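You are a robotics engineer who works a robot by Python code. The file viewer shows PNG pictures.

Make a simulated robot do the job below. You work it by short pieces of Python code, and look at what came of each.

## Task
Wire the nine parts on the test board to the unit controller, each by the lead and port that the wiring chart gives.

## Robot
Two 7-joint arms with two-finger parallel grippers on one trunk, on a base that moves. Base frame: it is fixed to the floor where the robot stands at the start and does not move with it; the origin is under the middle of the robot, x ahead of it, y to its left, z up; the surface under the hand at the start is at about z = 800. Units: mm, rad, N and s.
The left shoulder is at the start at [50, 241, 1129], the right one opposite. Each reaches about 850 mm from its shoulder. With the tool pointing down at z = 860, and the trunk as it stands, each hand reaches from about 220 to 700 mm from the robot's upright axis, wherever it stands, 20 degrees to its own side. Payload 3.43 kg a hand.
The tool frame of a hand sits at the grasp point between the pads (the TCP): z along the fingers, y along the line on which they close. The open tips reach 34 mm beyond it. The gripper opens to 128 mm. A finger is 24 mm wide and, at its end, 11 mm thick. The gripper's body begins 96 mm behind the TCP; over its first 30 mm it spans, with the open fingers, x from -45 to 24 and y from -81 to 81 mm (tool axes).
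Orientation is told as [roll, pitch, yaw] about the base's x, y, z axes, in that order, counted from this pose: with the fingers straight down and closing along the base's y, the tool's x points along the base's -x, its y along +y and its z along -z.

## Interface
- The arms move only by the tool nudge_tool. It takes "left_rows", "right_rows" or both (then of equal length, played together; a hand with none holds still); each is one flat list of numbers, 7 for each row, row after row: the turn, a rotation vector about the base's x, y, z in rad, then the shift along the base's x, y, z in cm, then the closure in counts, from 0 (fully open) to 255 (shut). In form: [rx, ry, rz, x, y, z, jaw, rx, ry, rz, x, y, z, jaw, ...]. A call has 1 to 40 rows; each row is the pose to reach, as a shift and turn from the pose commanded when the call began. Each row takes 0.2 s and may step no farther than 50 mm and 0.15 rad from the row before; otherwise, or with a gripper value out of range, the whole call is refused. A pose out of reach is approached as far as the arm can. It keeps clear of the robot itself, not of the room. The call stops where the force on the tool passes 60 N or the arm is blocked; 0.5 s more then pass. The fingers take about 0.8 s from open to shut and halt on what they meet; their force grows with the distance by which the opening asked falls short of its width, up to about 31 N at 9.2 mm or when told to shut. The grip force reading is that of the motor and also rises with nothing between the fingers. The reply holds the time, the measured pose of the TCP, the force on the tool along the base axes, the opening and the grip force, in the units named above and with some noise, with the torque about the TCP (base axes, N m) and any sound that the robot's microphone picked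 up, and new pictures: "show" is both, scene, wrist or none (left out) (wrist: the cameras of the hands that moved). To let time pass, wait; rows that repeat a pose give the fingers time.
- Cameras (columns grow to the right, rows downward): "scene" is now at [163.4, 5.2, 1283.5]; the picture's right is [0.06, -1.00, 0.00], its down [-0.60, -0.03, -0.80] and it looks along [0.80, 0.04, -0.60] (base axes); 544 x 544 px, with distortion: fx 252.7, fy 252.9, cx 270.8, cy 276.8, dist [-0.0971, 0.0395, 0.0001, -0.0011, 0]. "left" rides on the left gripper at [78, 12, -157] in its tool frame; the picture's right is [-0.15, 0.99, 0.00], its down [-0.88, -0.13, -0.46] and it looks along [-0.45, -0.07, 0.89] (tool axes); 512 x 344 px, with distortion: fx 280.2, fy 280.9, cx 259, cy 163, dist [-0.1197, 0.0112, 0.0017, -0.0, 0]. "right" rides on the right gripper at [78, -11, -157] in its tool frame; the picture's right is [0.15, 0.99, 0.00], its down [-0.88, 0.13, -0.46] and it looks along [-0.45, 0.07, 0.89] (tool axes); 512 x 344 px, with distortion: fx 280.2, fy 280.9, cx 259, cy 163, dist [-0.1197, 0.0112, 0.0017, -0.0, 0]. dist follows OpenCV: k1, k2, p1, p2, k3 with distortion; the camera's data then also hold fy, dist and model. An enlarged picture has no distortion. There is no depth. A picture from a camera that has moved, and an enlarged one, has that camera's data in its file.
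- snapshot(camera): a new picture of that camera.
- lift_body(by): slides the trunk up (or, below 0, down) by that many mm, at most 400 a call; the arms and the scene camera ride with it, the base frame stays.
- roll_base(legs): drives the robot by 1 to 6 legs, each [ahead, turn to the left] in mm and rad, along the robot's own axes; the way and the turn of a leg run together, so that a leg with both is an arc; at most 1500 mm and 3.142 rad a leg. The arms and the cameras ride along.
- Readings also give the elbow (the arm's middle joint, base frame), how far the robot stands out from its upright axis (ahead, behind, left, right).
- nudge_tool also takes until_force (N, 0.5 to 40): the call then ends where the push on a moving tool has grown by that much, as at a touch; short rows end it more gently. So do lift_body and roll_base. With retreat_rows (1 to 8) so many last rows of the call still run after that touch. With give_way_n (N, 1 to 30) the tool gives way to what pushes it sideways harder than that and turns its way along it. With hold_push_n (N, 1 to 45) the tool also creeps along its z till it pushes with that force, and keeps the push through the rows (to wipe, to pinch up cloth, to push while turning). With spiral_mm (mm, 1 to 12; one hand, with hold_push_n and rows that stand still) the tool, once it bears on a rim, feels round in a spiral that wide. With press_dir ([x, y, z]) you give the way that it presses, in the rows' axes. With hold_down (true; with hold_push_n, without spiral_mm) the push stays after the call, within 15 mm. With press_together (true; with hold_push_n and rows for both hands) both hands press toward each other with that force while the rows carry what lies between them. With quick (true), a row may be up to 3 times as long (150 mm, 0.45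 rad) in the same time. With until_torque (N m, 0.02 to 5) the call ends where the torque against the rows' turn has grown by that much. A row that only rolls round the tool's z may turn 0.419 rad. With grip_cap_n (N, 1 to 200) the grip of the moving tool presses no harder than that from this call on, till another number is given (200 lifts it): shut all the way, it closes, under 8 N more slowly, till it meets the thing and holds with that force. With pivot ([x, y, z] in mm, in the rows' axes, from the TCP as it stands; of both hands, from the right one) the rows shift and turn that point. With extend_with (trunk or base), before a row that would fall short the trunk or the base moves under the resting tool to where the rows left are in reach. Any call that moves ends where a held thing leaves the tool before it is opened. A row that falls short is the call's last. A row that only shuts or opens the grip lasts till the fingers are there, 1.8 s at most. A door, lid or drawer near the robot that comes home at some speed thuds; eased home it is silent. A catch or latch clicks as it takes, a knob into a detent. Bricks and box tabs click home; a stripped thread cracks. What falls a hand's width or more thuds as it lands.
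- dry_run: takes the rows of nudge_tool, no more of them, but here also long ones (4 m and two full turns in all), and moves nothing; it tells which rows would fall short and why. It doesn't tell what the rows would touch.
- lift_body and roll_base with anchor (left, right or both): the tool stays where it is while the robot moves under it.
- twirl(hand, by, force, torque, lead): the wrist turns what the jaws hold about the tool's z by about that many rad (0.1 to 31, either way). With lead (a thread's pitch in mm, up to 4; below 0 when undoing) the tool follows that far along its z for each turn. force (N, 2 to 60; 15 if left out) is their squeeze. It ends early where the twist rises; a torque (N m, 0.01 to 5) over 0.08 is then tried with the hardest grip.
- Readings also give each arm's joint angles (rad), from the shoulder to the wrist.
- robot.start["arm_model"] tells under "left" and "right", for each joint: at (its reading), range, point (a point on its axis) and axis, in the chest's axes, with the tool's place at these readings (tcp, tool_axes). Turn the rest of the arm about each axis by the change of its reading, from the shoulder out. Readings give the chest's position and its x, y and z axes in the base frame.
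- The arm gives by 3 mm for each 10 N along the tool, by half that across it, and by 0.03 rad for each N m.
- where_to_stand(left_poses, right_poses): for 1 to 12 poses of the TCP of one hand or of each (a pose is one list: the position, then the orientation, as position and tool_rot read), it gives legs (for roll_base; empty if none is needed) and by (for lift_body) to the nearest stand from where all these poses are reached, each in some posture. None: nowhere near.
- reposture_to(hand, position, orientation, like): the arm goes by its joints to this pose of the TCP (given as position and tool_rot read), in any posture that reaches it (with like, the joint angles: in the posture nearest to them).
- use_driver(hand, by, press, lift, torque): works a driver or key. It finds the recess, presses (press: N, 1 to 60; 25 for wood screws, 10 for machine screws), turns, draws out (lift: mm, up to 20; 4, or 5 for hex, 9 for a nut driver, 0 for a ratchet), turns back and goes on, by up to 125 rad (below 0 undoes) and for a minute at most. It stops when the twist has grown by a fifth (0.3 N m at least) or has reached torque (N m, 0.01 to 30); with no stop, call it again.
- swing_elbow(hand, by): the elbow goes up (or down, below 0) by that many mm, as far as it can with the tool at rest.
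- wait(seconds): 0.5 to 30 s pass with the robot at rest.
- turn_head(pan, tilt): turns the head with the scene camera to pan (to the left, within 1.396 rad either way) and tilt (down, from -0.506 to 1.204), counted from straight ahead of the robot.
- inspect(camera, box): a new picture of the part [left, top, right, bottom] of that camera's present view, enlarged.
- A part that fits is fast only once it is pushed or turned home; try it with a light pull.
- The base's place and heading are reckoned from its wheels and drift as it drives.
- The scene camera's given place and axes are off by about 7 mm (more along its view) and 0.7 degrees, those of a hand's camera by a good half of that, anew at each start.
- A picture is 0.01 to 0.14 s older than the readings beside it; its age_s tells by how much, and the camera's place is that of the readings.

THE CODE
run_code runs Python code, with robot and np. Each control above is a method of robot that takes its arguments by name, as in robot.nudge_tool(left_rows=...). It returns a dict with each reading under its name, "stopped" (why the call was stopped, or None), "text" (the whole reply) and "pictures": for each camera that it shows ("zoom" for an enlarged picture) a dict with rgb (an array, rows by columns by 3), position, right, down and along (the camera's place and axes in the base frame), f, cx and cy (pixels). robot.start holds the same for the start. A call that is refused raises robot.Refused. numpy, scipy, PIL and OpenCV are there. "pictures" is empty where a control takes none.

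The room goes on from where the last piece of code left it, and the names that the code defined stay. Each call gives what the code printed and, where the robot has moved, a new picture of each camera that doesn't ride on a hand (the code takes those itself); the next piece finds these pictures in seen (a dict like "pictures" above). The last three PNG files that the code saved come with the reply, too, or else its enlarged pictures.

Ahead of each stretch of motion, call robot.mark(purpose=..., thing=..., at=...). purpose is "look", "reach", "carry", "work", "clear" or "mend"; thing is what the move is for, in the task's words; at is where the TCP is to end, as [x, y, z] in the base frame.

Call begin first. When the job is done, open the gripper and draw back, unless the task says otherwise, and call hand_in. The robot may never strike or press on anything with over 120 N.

Request:
begin()

```text
The code runs in /workdir/runs/start0.
time_s: 0.0
left_position: [397.3, 376.0, 1244.9]
left_tool_rot: [0.001, 0.0, 0.002]
left_force: [-1.1, -0.1, -0.3]
left_torque: [0.02, 0.0, 0.04]
left_grip_width: 127.9
left_gripper_force: 0.0
left_joint angles: [-0.265, 2.431, 0.637, 1.279, 2.349, -1.946, 0.267]
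left_elbow: [127.8, 435.3, 1357.9]
right_position: [369.9, -43.7, 1181.1]
right_tool_rot: [0.001, 0.0, -0.001]
right_force: [0.4, -0.3, 0.3]
right_torque: [0.0, -0.01, -0.01]
right_grip_width: 128.0
right_gripper_force: 0.1
right_joint angles: [2.07, 0.269, -1.253, 1.501, -1.072, 2.011, -1.716]
right_elbow: [315.0, -305.8, 1277.0]
trunk travel left (down, up): [-300.0, 101.0]
robot x, y, heading: [-1.6, 1.2, -0.004]
stands out: [442.0, 280.0, 506.0, 372.0]
chest position: [1.4, -0.0, 1128.8]
chest axes: [[1.0, 0.0, 0.0], [0.0, 1.0, 0.0], [0.0, 0.0, 1.0]]
head pan, tilt: [0.056, 0.644]
at 0 s; pictures: scene
```

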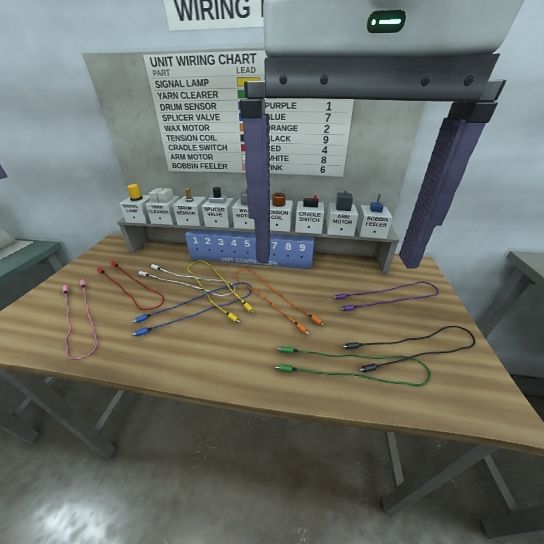

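```python
import json, os
from PIL import Image
print({k:(v if k not in ('pictures','text') else '...') for k,v in robot.start.items()})
p=robot.start['pictures']['scene']
print({k:v for k,v in p.items() if k!='rgb'})
r=robot.inspect(camera='scene', box=[130,40,380,200])
print(r['text'])
print({k:v for k,v in r['pictures']['zoom'].items() if k!='rgb'}, r['pictures']['zoom']['rgb'].shape)
r=robot.inspect(camera='scene', box=[110,160,410,290])
r=robot.snapshot(camera='left'); Image.fromarray(r['pictures']['left']['rgb']).save('l.png')
r=robot.snapshot(camera='right'); Image.fromarray(r['pictures']['right']['rgb']).save('r.png')
print(os.listdir('.'))
```

```text
{'stopped': None, 'text': '...', 'time_s': 0.0, 'left_position': [397.3, 376.0, 1244.9], 'left_tool_rot': [0.001, 0.0, 0.002], 'left_force': [-1.1, -0.1, -0.3], 'left_torque': [0.02, 0.0, 0.04], 'left_grip_width': 127.9, 'left_gripper_force': 0.0, 'left_joint angles': [-0.265, 2.431, 0.637, 1.279, 2.349, -1.946, 0.267], 'left_elbow': [127.8, 435.3, 1357.9], 'right_position': [369.9, -43.7, 1181.1], 'right_tool_rot': [0.001, 0.0, -0.001], 'right_force': [0.4, -0.3, 0.3], 'right_torque': [0.0, -0.01, -0.01], 'right_grip_width': 128.0, 'right_gripper_force': 0.1, 'right_joint angles': [2.07, 0.269, -1.253, 1.501, -1.072, 2.011, -1.716], 'right_elbow': [315.0, -305.8, 1277.0], 'trunk travel left (down, up)': [-300.0, 101.0], 'robot x, y, heading': [-1.6, 1.2, -0.004], 'stands out': [442.0, 280.0, 506.0, 372.0], 'chest position': [1.4, -0.0, 1128.8], 'chest axes': [[1.0, 0.0, 0.0], [0.0, 1.0, 0.0], [0.0, 0.0, 1.0]], 'head pan, tilt': [0.056, 0.644], 'pictures': '...', 'arm_model': {'left': {'at': [-0.26546, 2.43107, 0.63792, 1.2788, 2.34956, -1.94639, 0.26738], 'range': [[-1.15192, 2.96706], [-0.40143, 2.56563], [-2.56563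, 2.56563], [0.03491, 2.51327], [-2.86234, 2.86234], [-2.00713, 2.00713], [-3.00197, 3.00197]], 'point': [[50.0, 176.7, 0.0], [50.0, 241.1, 0.0], [68.5, 301.8, 68.0], [129.2, 434.3, 230.0], [214.1, 425.9, 278.4], [397.1, 376.1, 353.4], [397.2, 376.0, 298.4]], 'axis': [[0.0, -1.0, 0.0], [0.965, 0.0, -0.2623], [-0.1988, -0.6523, -0.7315], [0.4372, 0.609, -0.6619], [-0.8972, 0.2445, -0.3676], [-0.2629, -0.9648, -0.0001], [-0.0008, 0.0001, 1.0]], 'slides': [False, False, False, False, False, False, False], 'tcp': [397.3, 376.0, 117.4], 'tool_axes': [[-1.0, -0.0013, -0.0008], [-0.0013, 1.0, -0.0001], [0.0008, -0.0001, -1.0]]}, 'right': {'at': [2.07083, 0.26965, -1.2528, 1.50098, -1.07146, 2.00992, -1.71548], 'range': [[-1.15192, 2.96706], [-0.40143, 2.56563], [-2.56563, 2.56563], [0.03491, 2.51327], [-2.86234, 2.86234], [-2.00713, 2.00713], [-3.00197, 3.00197]], 'point': [[50.0, -176.8, 0.0], [50.0, -241.2, 0.0], [128.7, -265.9, 43.0], [313.7, -305.4, 151.2], [343.0, -226.1, 200.8], [369.7, -43.6, 287.9], [369.8, -43.5, 232.9]], 'axis': [[0.0, -1.0, 0.0], [0.4794, 0.0, -0.8776], [0.8459, -0.2663, 0.4621], [-0.5284, -0.3014, 0.7937], [0.131, 0.8947, 0.4269], [-0.9894, 0.145, -0.0004], [0.0007, 0.0019, -1.0]], 'slides': [False, False, False, False, False, False, False], 'tcp': [369.9, -43.1, 51.9], 'tool_axes': [[-1.0, 0.0008, -0.0007], [0.0008, 1.0, 0.0019], [0.0007, 0.0019, -1.0]]}}}
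{'position': array([ 163.4,    5.2, 1283.5]), 'right': array([ 0.0559, -0.9984,  0.    ]), 'down': array([-0.6   , -0.0336, -0.7993]), 'along': array([ 0.7981,  0.0447, -0.6009]), 'f': 252.7, 'cx': 270.8, 'cy': 276.8, 'fy': 252.9, 'dist': array([-0.0971,  0.0395,  0.0001, -0.0011,  0.    ]), 'model': 'radial', 'age_s': 0.02}
2.05 times; it has an f, cx and cy of its own
{'position': array([ 163.4,    5.2, 1283.5]), 'right': array([ 0.0559, -0.9984,  0.    ]), 'down': array([-0.6   , -0.0336, -0.7993]), 'along': array([ 0.7981,  0.0447, -0.6009]), 'f': 517.2, 'cx': 305.1, 'cy': 603.6, 'age_s': 0.02} (544, 544, 3)
['now.json', '.link', 'r.png', '.new', '.mark', '.shown', 'l.png', 'printed.txt', 'pics']
at 0 s; pictures: l.png, r.png
```

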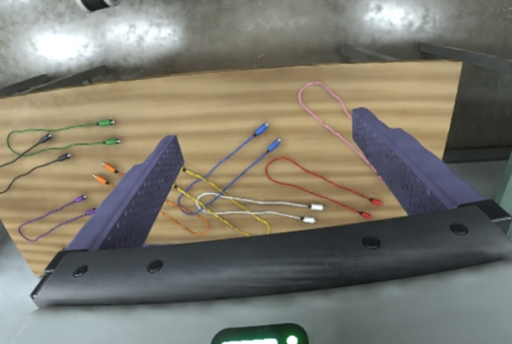

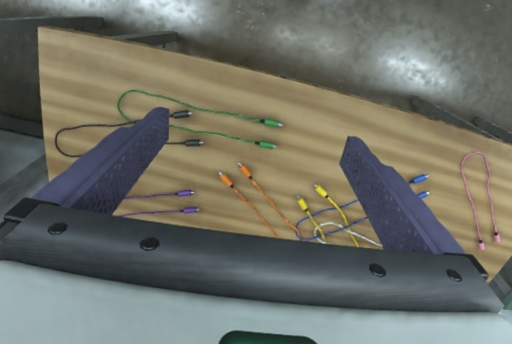

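```python
def zoom(cam,box,name):
    r=robot.inspect(camera=cam, box=box)
    z=r['pictures']['zoom']
    Image.fromarray(z['rgb']).save(name)
    return z
z1=zoom('scene',[140,45,360,185],'z1.png')
z2=zoom('scene',[110,170,260,280],'z2.png')
z3=zoom('scene',[255,170,405,280],'z3.png')
```

```text
at 0 s; pictures: z1.png, z2.png, z3.png
```

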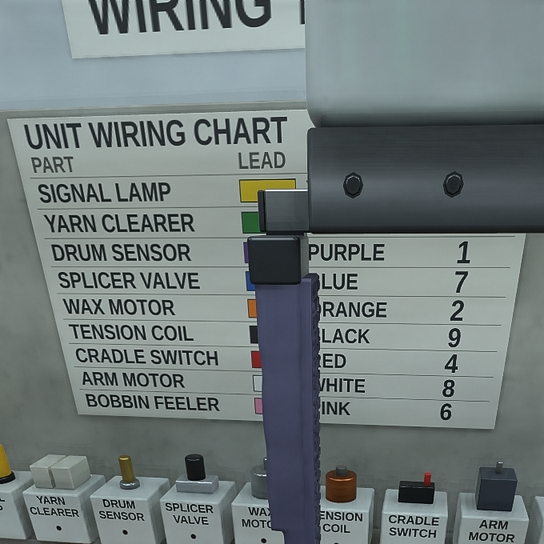

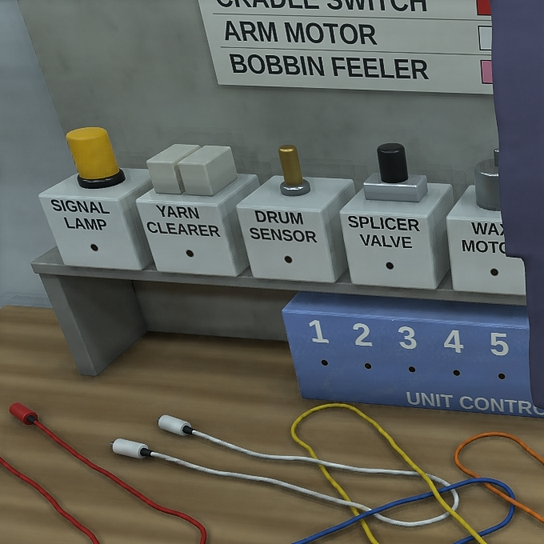

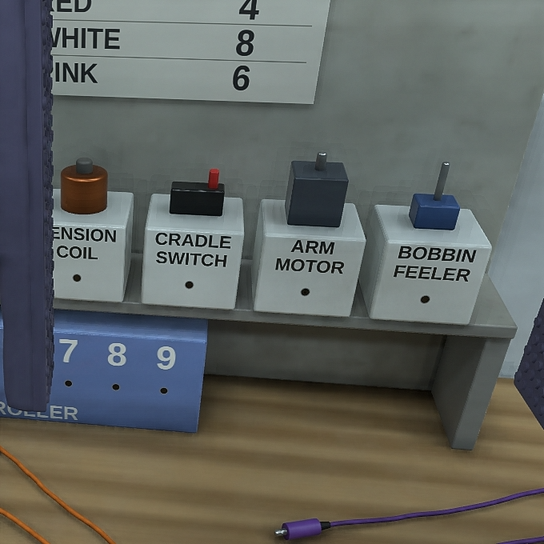

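```python
z1=zoom('scene',[50,245,200,375],'z1.png')
z2=zoom('scene',[170,245,340,345],'z2.png')
z3=zoom('scene',[260,270,490,400],'z3.png')
```

```text
at 0 s; pictures: z1.png, z2.png, z3.png
```

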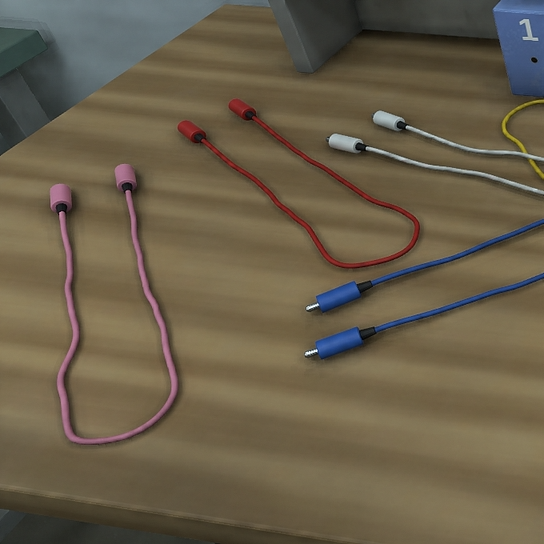

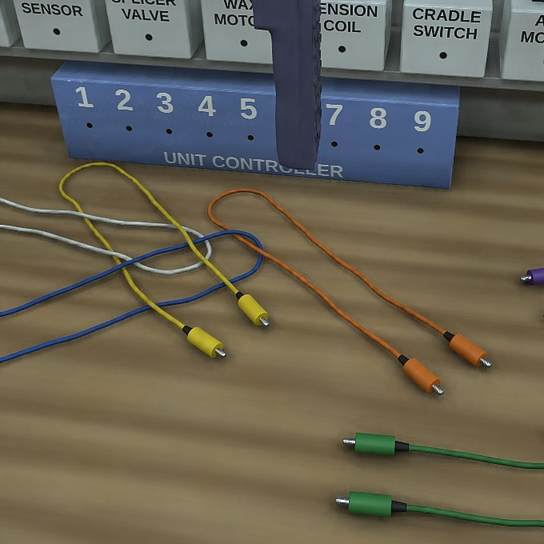

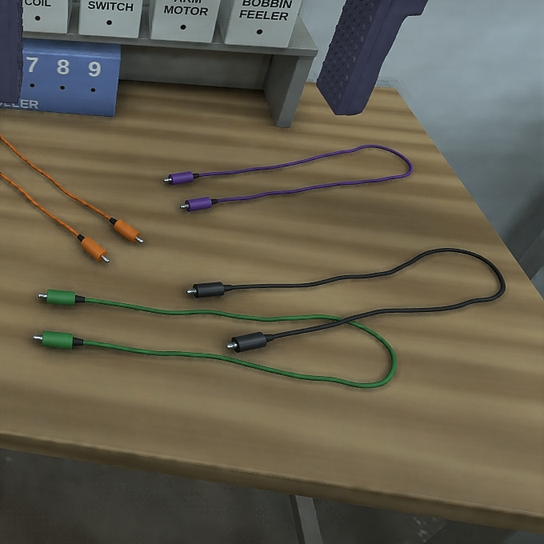

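```python
z4=zoom('scene',[265,330,325,390],'z1.png')
z5=zoom('right',[225,100,305,180],'z2.png')
z6=zoom('scene',[180,215,270,285],'z3.png')
```

```text
at 0 s; pictures: z1.png, z2.png, z3.png
```

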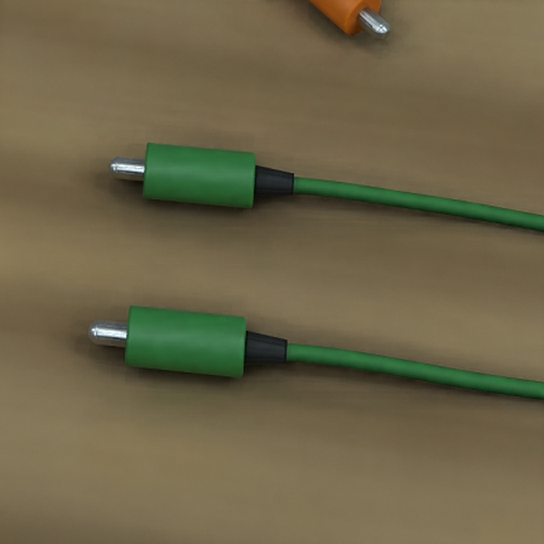

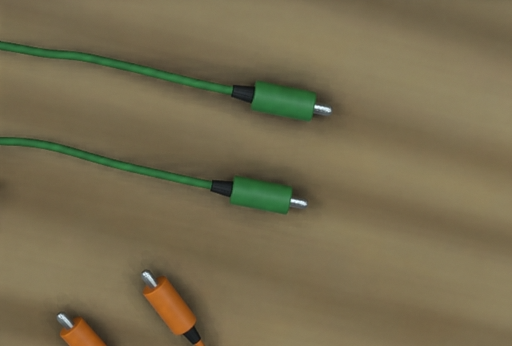

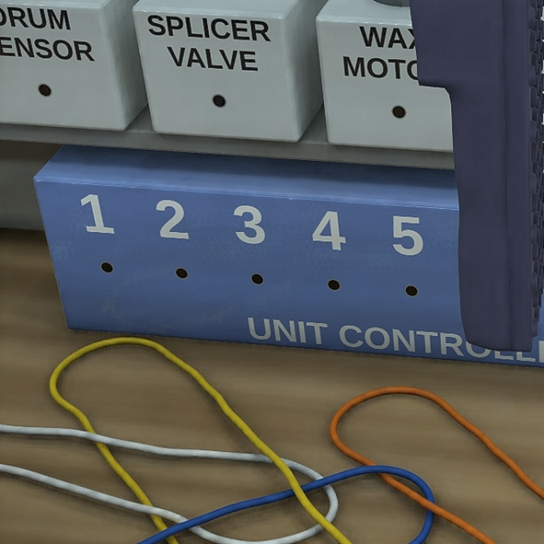

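```python
import cv2
from scipy.spatial.transform import Rotation as Rot
np.set_printoptions(precision=2, suppress=True, linewidth=160)
def Rc(p): 
    M=np.array([p['right'],p['down'],p['along']],float).T
    u,s,vt=np.linalg.svd(M); return u@vt
def ray(p,uv):
    uv=np.array(uv,float)
    if 'dist' in p and p.get('dist') is not None:
        K=np.array([[p['f'],0,p['cx']],[0,p.get('fy',p['f']),p['cy']],[0,0,1]])
        n=cv2.undistortPointsIter(uv.reshape(1,1,2),K,np.array(p['dist'],float),None,None,(3,100,1e-9)).ravel()
    else:
        n=np.array([(uv[0]-p['cx'])/p['f'],(uv[1]-p['cy'])/p.get('fy',p['f'])])
    d=Rc(p)@np.array([n[0],n[1],1.]); return np.array(p['position'],float), d/np.linalg.norm(d)
def proj(p,X):
    X=np.atleast_2d(np.array(X,float)); c=(X-np.array(p['position']))@Rc(p)
    K=np.array([[p['f'],0,p['cx']],[0,p.get('fy',p['f']),p['cy']],[0,0,1]])
    d=np.array(p['dist'],float) if p.get('dist') is not None else np.zeros(5)
    return cv2.projectPoints(c.reshape(-1,1,3),np.zeros(3),np.zeros(3),K,d)[0].reshape(-1,2).squeeze()
def hit(p,uv,val,ax=2):
    o,d=ray(p,uv); return o+d*(val-o[ax])/d[ax]
def tri(obs):
    A=np.zeros((3,3));b=np.zeros(3);rs=[]
    for p,uv in obs:
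        o,d=ray(p,uv);P=np.eye(3)-np.outer(d,d);A+=P;b+=P@o;rs.append((o,P))
    X=np.linalg.solve(A,b); return X,[float(np.linalg.norm(P@(X-o))) for o,P in rs]
S0=robot.snapshot(camera='scene')['pictures']['scene']
L0=robot.snapshot(camera='left')['pictures']['left']
R0=robot.snapshot(camera='right')['pictures']['right']
for k,p in (('L',L0),('R',R0)): print({a:b for a,b in p.items() if a!='rgb'})
print(tri([(z4,(199,175)),(z5,(262,195))]))
print(tri([(z4,(186,342)),(z5,(283,101))]))
for uv in [(111,166),(145,171),(255,180),(294,183),(199,148),(199,203)]: print(hit(z4,uv,807))
zl=zoom('left',[230,100,400,235],'z1.png')
zr=zoom('right',[390,140,512,260],'z2.png')
```

```text
{'position': array([ 318.9,  387.8, 1402.6]), 'right': array([ 0.15,  0.99, -0.  ]), 'down': array([ 0.88, -0.13,  0.46]), 'along': array([ 0.45, -0.07, -0.89]), 'f': 280.2, 'cx': 259.0, 'cy': 163.0, 'fy': 280.9, 'dist': array([-0.12,  0.01,  0.  , -0.  ,  0.  ]), 'model': 'radial', 'age_s': 0.043}
{'position': array([ 292.9,  -55.4, 1335.8]), 'right': array([-0.15,  0.99,  0.  ]), 'down': array([0.88, 0.13, 0.46]), 'along': array([ 0.45,  0.07, -0.89]), 'f': 280.2, 'cx': 259.0, 'cy': 163.0, 'fy': 280.9, 'dist': array([-0.12,  0.01,  0.  , -0.  ,  0.  ]), 'model': 'radial', 'age_s': 0.048}
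(array([508.7 ,  -9.4 , 826.54]), [2.2301471317864743, 2.230147131786489])
(array([463.65,  -6.86, 823.66]), [1.9951240400676684, 1.995124040067731])
[523.75  10.79 807.  ]
[522.68   1.91 807.  ]
[521.47 -26.59 807.  ]
[521.1  -36.64 807.  ]
[530.73 -12.07 807.  ]
[513.58 -12.14 807.  ]
at 0 s; pictures: z1.png, z2.png
```

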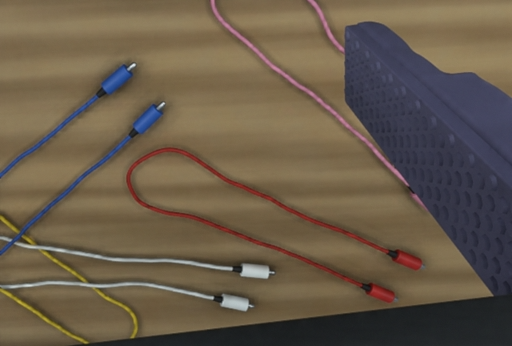

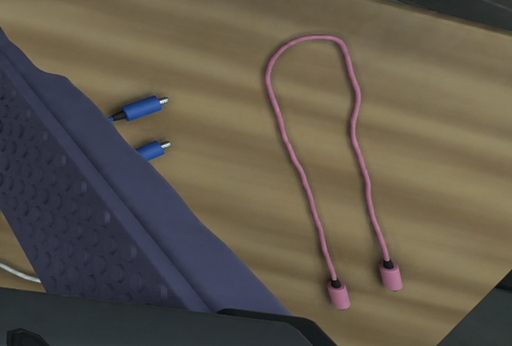

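```python
np.set_printoptions(precision=4, suppress=True, linewidth=160)
print(L0['right'],L0['position'])
np.set_printoptions(precision=1, suppress=True, linewidth=160)
zs=zoom('scene',[50,245,200,375],'z1.png')
print(tri([(zl,(135,63)),(zr,(168,99))]), tri([(zl,(135,63)),(zr,(168,99)),(zs,(305,356))]))
print(tri([(zl,(165,103)),(zr,(171,144))]), tri([(zl,(165,103)),(zr,(171,144)),(zs,(307,310))]))
print(tri([(zl,(256,270)),(zs,(345,143))]),tri([(zl,(236,302)),(zs,(388,121))]))
print(tri([(zl,(408,260)),(zs,(191,131))]),tri([(zl,(383,293)),(zs,(241,109))]))
print(tri([(zr,(391,276)),(zs,(61,196))]),tri([(zr,(339,296)),(zs,(125,176))]))
```

```text
[ 0.146   0.9893 -0.0005] [ 318.9  387.8 1402.6]
(array([533.3, 378.1, 799.4]), [6.161277016793791, 6.161277016793551]) (array([535.9, 374.8, 801.4]), [10.06561903137684, 3.117740463330571, 8.182103540090747])
(array([576.9, 400.8, 799.2]), [6.405346717654455, 6.405346717654629]) (array([579.8, 397.4, 800.3]), [10.400125161372083, 3.719193070973251, 8.767445953737852])
(array([792.4, 472.1, 793. ]), [12.008452550301563, 12.008452550301522]) (array([834.7, 448.2, 790.6]), [11.742950821919901, 11.742950821920363])
(array([803.4, 634.4, 793.1]), [12.52485735166865, 12.524857351668826]) (array([847.5, 610.3, 789.9]), [12.858353709780262, 12.858353709780104])
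(array([678.2, 645.4, 828.2]), [2.9295134411823067, 2.929513441182197]) (array([712.6, 615.8, 823.9]), [3.0771153897056602, 3.0771153897055274])
at 0 s; pictures: z1.png
```

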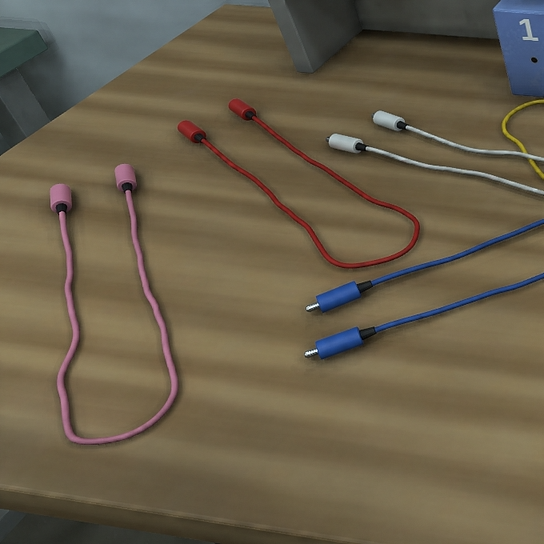

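```python
def ortho(p,z,xr,yr,s=1.0,grid=100):
    xs=np.arange(xr[1],xr[0],-1/s); ys=np.arange(yr[1],yr[0],-1/s)
    Y,X=np.meshgrid(ys,xs); P=np.stack([X.ravel(),Y.ravel(),np.full(X.size,z)],1)
    uv=proj(p,P).astype(np.float32).reshape(X.shape+(2,))
    im=cv2.remap(np.ascontiguousarray(p['rgb']),uv[...,0],uv[...,1],cv2.INTER_CUBIC)
    if grid:
        for x in range(int(np.ceil(xr[0]/grid))*grid,int(xr[1]),grid):
            r=int((xr[1]-x)*s); cv2.line(im,(0,r),(im.shape[1],r),(255,255,255),1); cv2.putText(im,str(x),(2,r-2),0,0.4,(255,255,0),1)
        for y in range(int(np.ceil(yr[0]/grid))*grid,int(yr[1]),grid):
            c=int((yr[1]-y)*s); cv2.line(im,(c,0),(c,im.shape[0]),(255,255,255),1); cv2.putText(im,str(y),(c+2,10),0,0.4,(255,255,0),1)
    return im
Image.fromarray(ortho(S0,803,(250,1200),(-700,950),0.8)).save('o.png')
print('ctrl bottom left',hit(z6,(70,328),800), hit(z6,(500,361),800))
zc=zoom('scene',[255,215,335,285],'z1.png')
zd=zoom('scene',[345,200,425,280],'z2.png')
```

```text
ctrl bottom left [893.6 329.3 800. ] [873.2  72.8 800. ]
at 0 s; pictures: o.png, z1.png, z2.png
```

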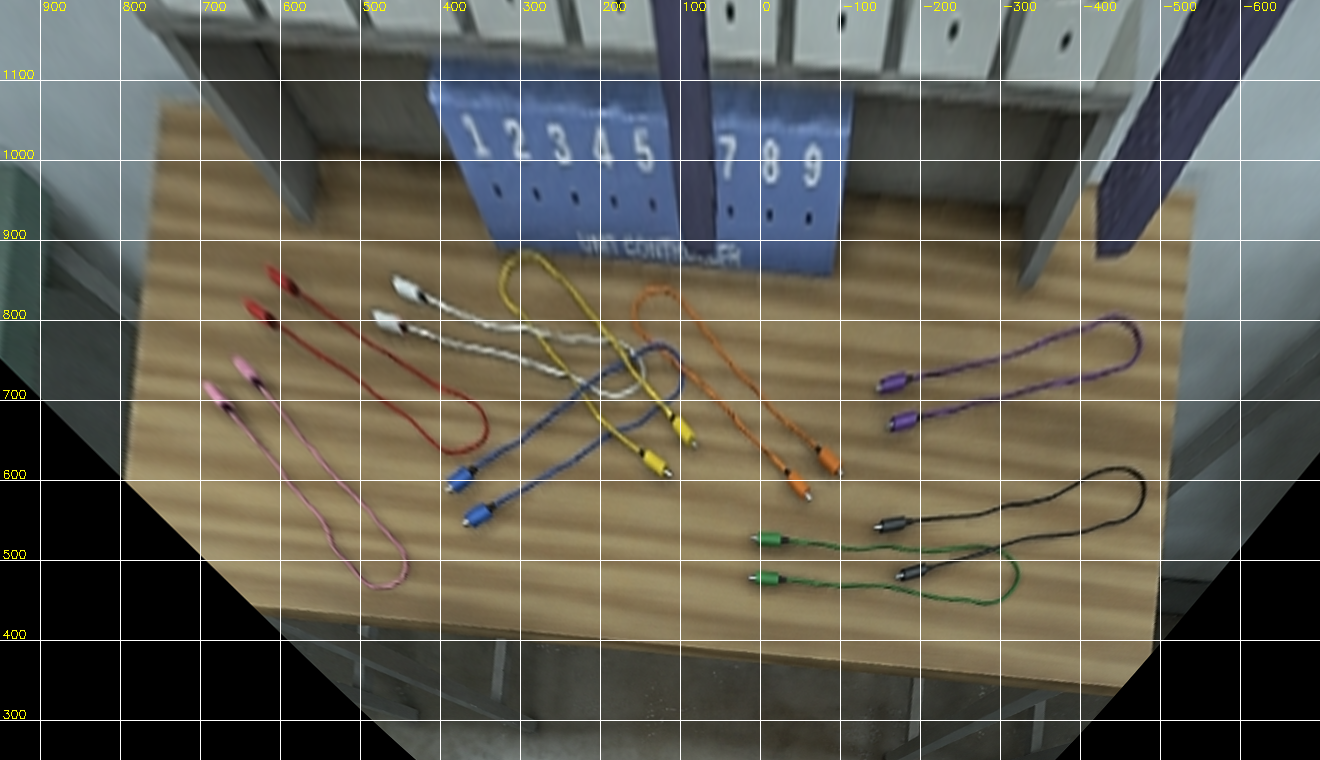

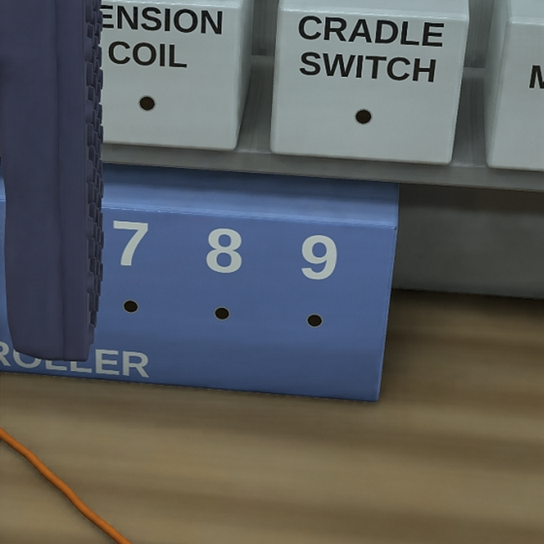

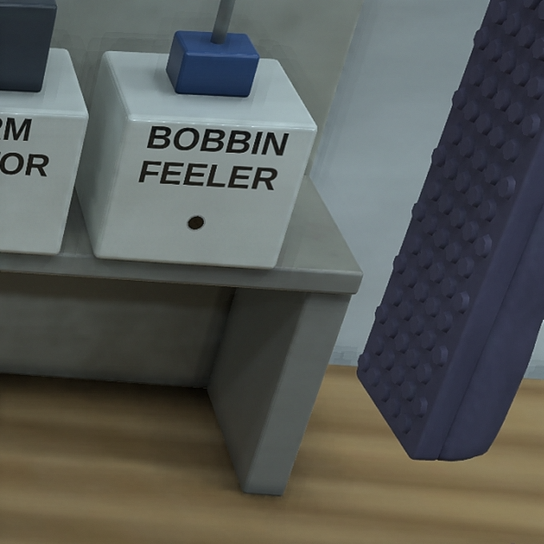

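```python
def hitplane(p,uv,n,c):
    o,d=ray(p,uv); n=np.array(n,float); return o+d*(c-n@o)/(n@d)
A=hit(z6,(70,328),800);B=hit(zc,(379,401),800)
print(A,B,np.linalg.norm(A-B)); a=-np.arctan2(A[0]-B[0],A[1]-B[1]); print(a)
U=np.array([np.cos(a),np.sin(a),0]);V=np.array([-np.sin(a),np.cos(a),0]);Wb=np.array([U,V,[0,0,1]])
c0=U@A;print(c0, Wb@A, Wb@B)
for uv in [(107,267),(181,273),(257,279),(334,285),(412,291),(35,179)]: print(Wb@hitplane(z6,uv,U,c0))
for uv in [(131,306),(222,313),(315,320),(398,228)]: print(Wb@hitplane(zc,uv,U,c0))
print('leg',Wb@hit(zd,(243,493),800),Wb@hit(zd,(281,494),800),Wb@hit(zd,(207,388),800))
cl=U@hit(zd,(260,494),800)
for uv in [(305,292),(357,293),(362,276),(100,259)]: print(Wb@hitplane(zd,uv,U,cl))
zz=Wb@hitplane(zd,(362,276),U,cl)
print('box bottom',Wb@hit(zd,(97,257),zz[2]),Wb@hit(zd,(275,267),zz[2]))
cb=U@hit(zd,(275,267),zz[2])
for uv in [(196,222),(129,117),(316,127)]: print(Wb@hitplane(zd,uv,U,cb))
for uv in [(147,103),(363,117)]: print(Wb@hitplane(zc,uv,U,cb))
for uv in [(44,90),(219,101),(399,112)]: print(Wb@hitplane(z6,uv,U,cb))
for uv in [(93,247),(189,253)]: print(Wb@hitplane(zoom('scene',[110,170,260,280],'t.png'),uv,U,cb))
os.remove('t.png')
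for nm,P in dict(tl=hit(S0,(0,366),800),tr=hit(S0,(540,452),800),tm=hit(S0,(270,410),800)).items(): print(nm,Wb@P)
```

```text
[893.6 329.3 800. ] [856.9 -90.8 800. ] 421.788749332692
-0.08710109766922963
861.5798627433261 [861.6 405.8 800. ] [861.6 -16.  800. ]
[861.6 374.8 844.2]
[861.6 330.9 844. ]
[861.6 286.3 843.9]
[861.6 241.7 843.8]
[861.6 197.  843.8]
[861.6 406.5 897.7]
[861.6 108.1 844.1]
[861.6  63.7 844.1]
[861.6  18.8 844.1]
[861.6 -15.3 897.2]
leg [ 869.4 -249.9  800. ] [ 871.3 -268.9  800. ] [ 970.7 -251.1  800. ]
[ 869.7 -247.8  916.3]
[ 869.7 -270.6  917.6]
[ 869.7 -270.2  926.5]
[ 869.7 -152.4  926.4]
box bottom [ 871.4 -151.2  926.5] [ 873.1 -232.3  926.5]
[ 873.1 -191.7  946.7]
[ 873.1 -151.   995.5]
[ 873.1 -231.   995.7]
[873.1 103.1 946.1]
[873.1   5.3 945.9]
[873.1 396.  945.7]
[873.1 298.4 945.7]
[873.1 200.8 945.8]
[873.1 590.5 945.8]
[873.1 493.3 945.8]
tl [381.5 666.4 800. ]
tr [ 373.9 -413.6  800. ]
tm [382.2  52.4 800. ]
at 0 s; pictures: 023_zoom.png, 024_zoom.png
```

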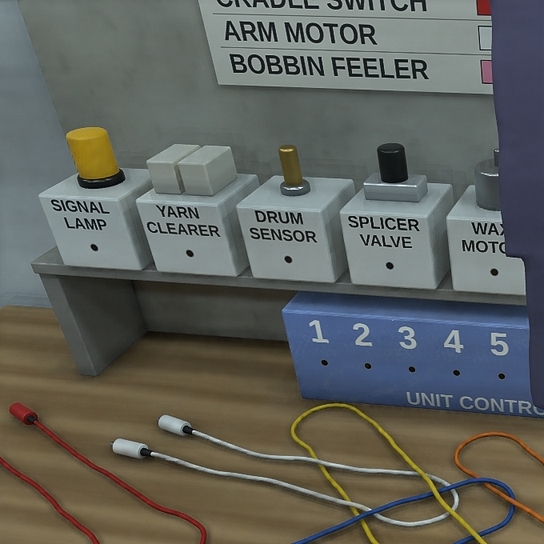

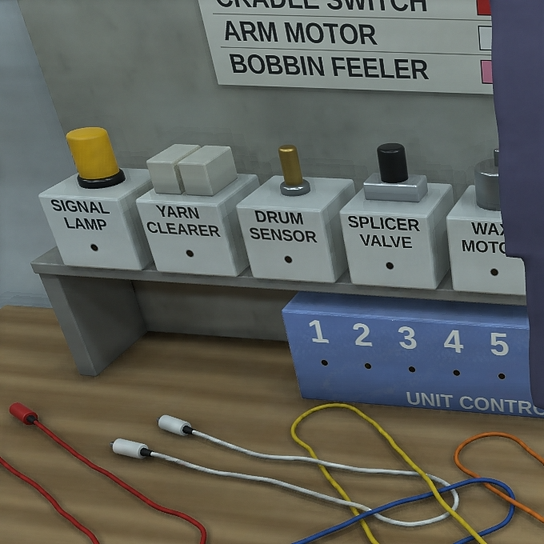

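```python
za=zoom('left',[0,0,260,110],'z1.png')
zb=zoom('scene',[185,255,260,320],'z2.png')
ze=zoom('scene',[0,340,544,544],'z3.png')
print(hit(L0,(95,8),0),hit(L0,(95,8),100),hit(L0,(256,0),0),hit(R0,(256,0),0),hit(R0,(256,0),300))
```

```text
[ 104.3 -362.     0. ] [ 119.6 -308.5  100. ] [213.9 389.    0. ] [199.4 -79.4   0. ] [220.4 -74.  300. ]
at 0 s; pictures: z1.png, z2.png, z3.png
```

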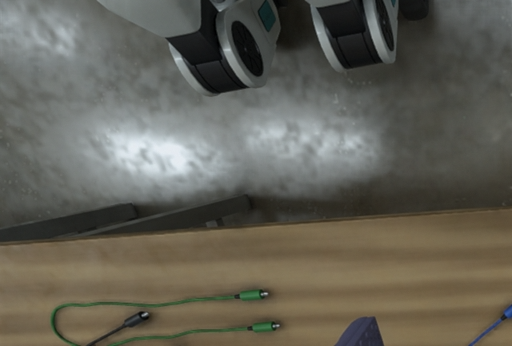

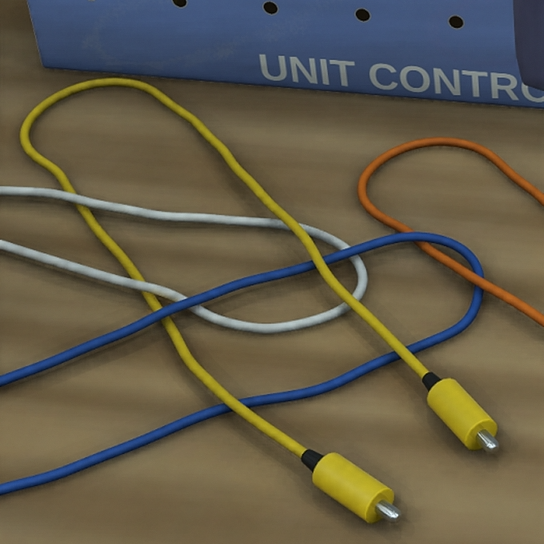

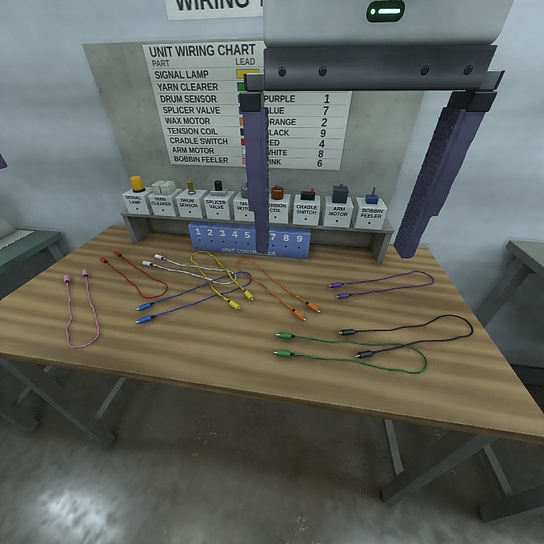

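```python
robot.mark(purpose='look',thing='room between the base and the table',at=[370,-44,1181])
r=robot.turn_head(pan=0.056,tilt=1.204)
print(r['text'])
S1=r['pictures']['scene']
Image.fromarray(ortho(S1,0,(-400,1100),(-900,1100),0.5)).save('o.png')
```

```text
time_s: 1.4
left_position: [397.3, 376.0, 1244.9]
left_tool_rot: [0.001, 0.0, 0.002]
left_force: [0.0, 0.3, 1.0]
left_torque: [0.0, -0.02, 0.01]
left_grip_width: 127.9
left_gripper_force: 0.1
left_joint angles: [-0.265, 2.431, 0.637, 1.279, 2.349, -1.946, 0.267]
left_elbow: [127.8, 435.3, 1357.9]
right_position: [369.9, -43.7, 1181.0]
right_tool_rot: [0.001, 0.0, -0.001]
right_force: [-0.2, -0.7, 0.4]
right_torque: [0.03, -0.01, -0.01]
right_grip_width: 128.0
right_gripper_force: 0.0
right_joint angles: [2.07, 0.269, -1.253, 1.501, -1.072, 2.011, -1.716]
right_elbow: [315.0, -305.8, 1277.0]
trunk travel left (down, up): [-300.0, 101.0]
robot x, y, heading: [-1.6, 1.2, -0.004]
stands out: [442.0, 280.0, 506.0, 372.0]
chest position: [1.4, -0.0, 1128.8]
chest axes: [[1.0, 0.0, 0.0], [0.0, 1.0, 0.0], [0.0, 0.0, 1.0]]
head pan, tilt: [0.056, 1.199]
at 1 s; pictures: scene, o.png
```

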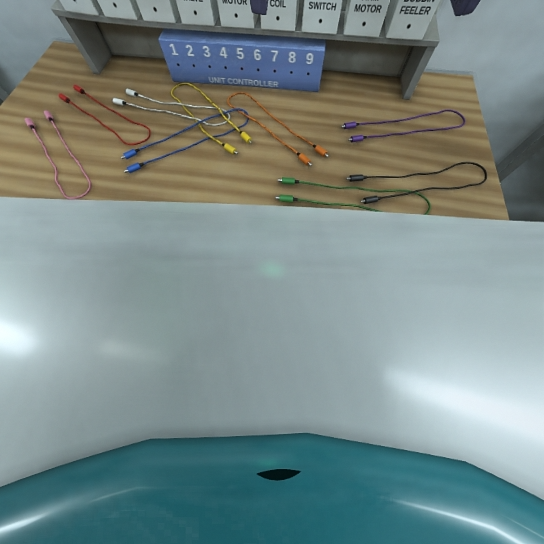

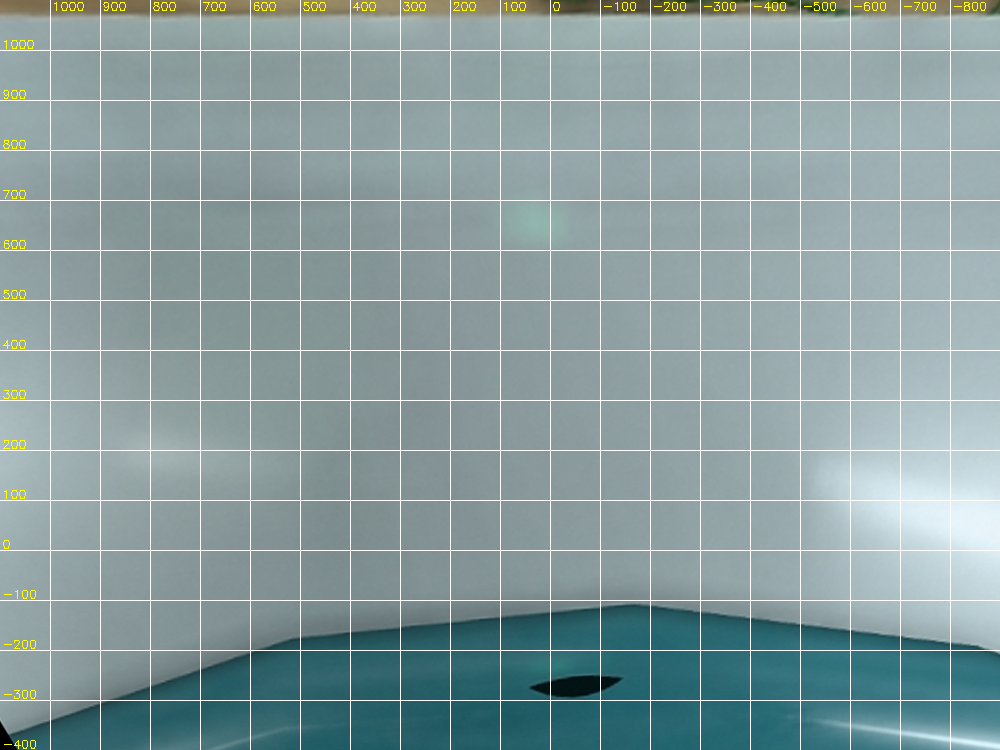

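```python
print({k:v for k,v in S1.items() if k!='rgb'})
R0T=np.diag([-1.,1.,-1.])
def rpy2R(rpy): return Rot.from_euler('xyz',rpy).as_matrix()@R0T
def R2rpy(R): return Rot.from_matrix(R@R0T.T).as_euler('xyz')
last=r
def pose(h,rd=None):
    rd=rd or last; return np.array(rd[h+'_position'],float), rpy2R(rd[h+'_tool_rot'])
def row(P0,R0_,P,R,jaw): return list(Rot.from_matrix(R@R0_.T).as_rotvec())+list((np.array(P)-P0)/10)+[jaw]
P0,Rr=pose('right')
def Rz(a): return Rot.from_euler('z',a).as_matrix()
def Ry(a): return Rot.from_euler('y',a).as_matrix()
def Rx(a): return Rot.from_euler('x',a).as_matrix()
rows=[]
for x in range(400,60,-20): rows+=row(P0,Rr,[x,-20,790],Ry(0.6)@R0T,0)
d=robot.dry_run(right_rows=rows); print(d)
```

```text
{'position': array([ 128.9,    3.3, 1240.1]), 'right': array([ 0.1, -1. ,  0. ]), 'down': array([-0.9, -0.1, -0.4]), 'along': array([ 0.4,  0. , -0.9]), 'f': 252.7, 'cx': 270.8, 'cy': 276.8, 'fy': 252.9, 'dist': array([-0.1,  0. ,  0. , -0. ,  0. ]), 'model': 'radial', 'age_s': 0.024}
{'stopped': None, 'text': "right hand would fall short: row 15, 16, 17 (row 15: the arm would meet the robot's body; short by 16.0 mm and 0.0 rad; no clear posture reaches the last pose from here; it does with the base -100.0 mm ahead and 0.0 to the left; with extend_with the robot looks for a place from which the rows are in reach)", 'right hand would fall short': "row 15, 16, 17 (row 15: the arm would meet the robot's body; short by 16.0 mm and 0.0 rad; no clear posture reaches the last pose from here; it does with the base -100.0 mm ahead and 0.0 to the left; with extend_with the robot looks for a place from which the rows are in reach)", 'pictures': {}}
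at 1 s; pictures: scene
```

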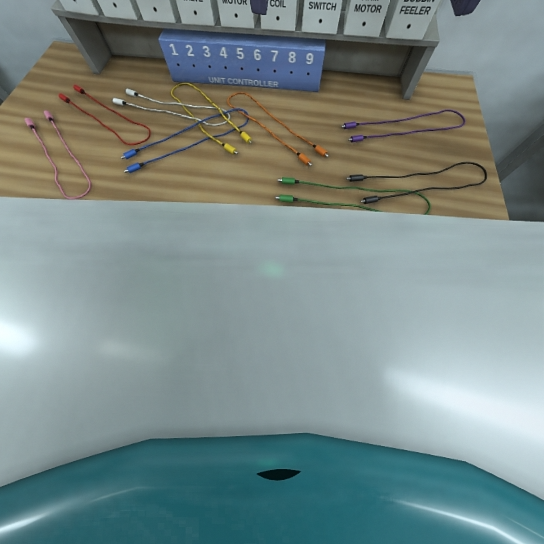

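```python
import re
def probe(z,ang,tilt=0.6):
    rows=[];rs=list(range(400,20,-20))
    for x in rs: rows+=row(P0,Rr,Rz(ang)@np.array([x,0,z]),Rz(ang)@Ry(tilt)@R0T,255)
    t=robot.dry_run(right_rows=rows)['text']
    m=re.search(r'\(row (\d+): (.*?); short by ([\d.]+)',t)
    return (rs[int(m.group(1))-1]+float(m.group(3)),m.group(2)) if m else t
for z in (1150,1050,950,870,790,700,600,500):
    print(z,[probe(z,a,0.9 if z>650 else 0.4) for a in (0,-0.6,-1.2)])
```

```text
1150 [(424.0, 'joint 6 at its end (1 is at the shoulder)'), (232.0, "the arm would meet the robot's body"), (358.0, "the arm would meet the robot's body")]
1050 [(415.0, 'joint 3, 6 at its end (1 is at the shoulder)'), (221.0, "the arm would meet the robot's body"), (288.0, "the arm would meet the robot's body")]
950 [(171.0, "the arm would meet the robot's body"), (186.0, "the arm would meet the robot's body"), (278.0, 'joint 4 at its end (1 is at the shoulder)')]
870 [(147.0, "the arm would meet the robot's body"), (210.0, "the arm would meet the robot's body"), (252.0, 'joint 4 at its end (1 is at the shoulder)')]
790 [(409.0, 'joint 6 at its end (1 is at the shoulder)'), (214.0, "the arm would meet the robot's body"), (200.0, "the arm would meet the robot's body")]
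700 [(447.0, 'the arm is stretched'), (215.0, "the arm would meet the robot's body"), (201.0, "the arm would meet the robot's body")]
600 [(171.0, "the arm would meet the robot's body"), (254.0, "the arm would meet the robot's body"), (265.0, "the arm would meet the robot's body")]
500 [(455.0, "the arm would meet the robot's body"), (299.0, "the arm would meet the robot's body"), (286.0, "the arm would meet the robot's body")]
at 1 s; pictures: scene
```

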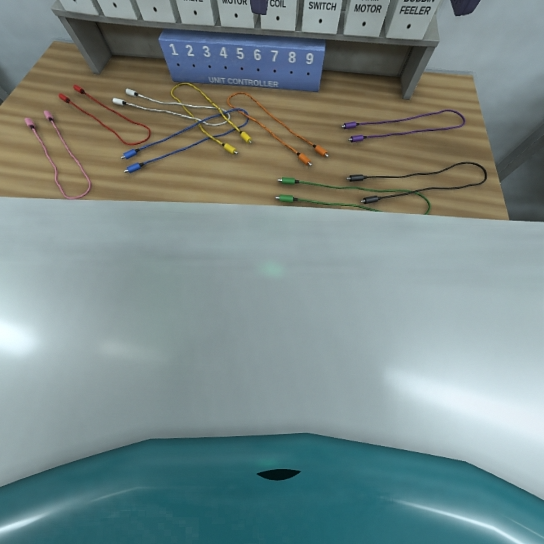

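```python
import time
for uv in [(110,453),(385,505),(484,520),(30,442),(400,490)]: print(uv,Wb@hit(S0,uv,0))
# ortho in board frame
def orthoB(p,z,ur,vr,s=1.0,grid=100,W=None):
    W=Wb if W is None else W
    us=np.arange(ur[1],ur[0],-1/s); vs=np.arange(vr[1],vr[0],-1/s)
    Y,X=np.meshgrid(vs,us); P=np.stack([X.ravel(),Y.ravel(),np.full(X.size,z)],1)@W
    uv=proj(p,P).astype(np.float32).reshape(X.shape+(2,))
    im=cv2.remap(np.ascontiguousarray(p['rgb']),uv[...,0],uv[...,1],cv2.INTER_CUBIC)
    return im
def gridon(im,ur,vr,s,grid=100):
    im=im.copy()
    for x in range(int(np.ceil(ur[0]/grid))*grid,int(ur[1]),grid):
        r=int(round((ur[1]-x)*s)); im[max(r,0):r+1,::3]=255; cv2.putText(im,str(x),(2,r-2),0,0.4,(255,255,0),1)
    for y in range(int(np.ceil(vr[0]/grid))*grid,int(vr[1]),grid):
        c=int(round((vr[1]-y)*s)); im[::3,max(c,0):c+1]=255; cv2.putText(im,str(y),(c+2,10),0,0.4,(255,255,0),1)
    return im
ur=(400,900);vr=(-480,820)
Image.fromarray(gridon(orthoB(S0,807,ur,vr,1.2),ur,vr,1.2)).save('o.png')
Image.fromarray(gridon(orthoB(S1,807,ur,vr,1.2),ur,vr,1.2)).save('o2.png')
g=[(275,368),(298,369),(330,373),(360,376),(390,381),(415,386),(426,382),(430,372),(424,362),(410,357),(380,358),(340,357),(296,350),(277,348)]
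G=np.array([hit(S0,x,803) for x in g]);print(np.linalg.norm(np.diff(G,axis=0),axis=1).sum())
```

```text
(110, 453) [438.7 792.    0. ]
(385, 505) [ 433.3 -398.6    0. ]
(484, 520) [ 451.3 -757.1    0. ]
(30, 442) [ 425.9 1189.     0. ]
(400, 490) [ 489.1 -470.1    0. ]
715.6259193355362
at 1 s; pictures: o.png, o2.png
```

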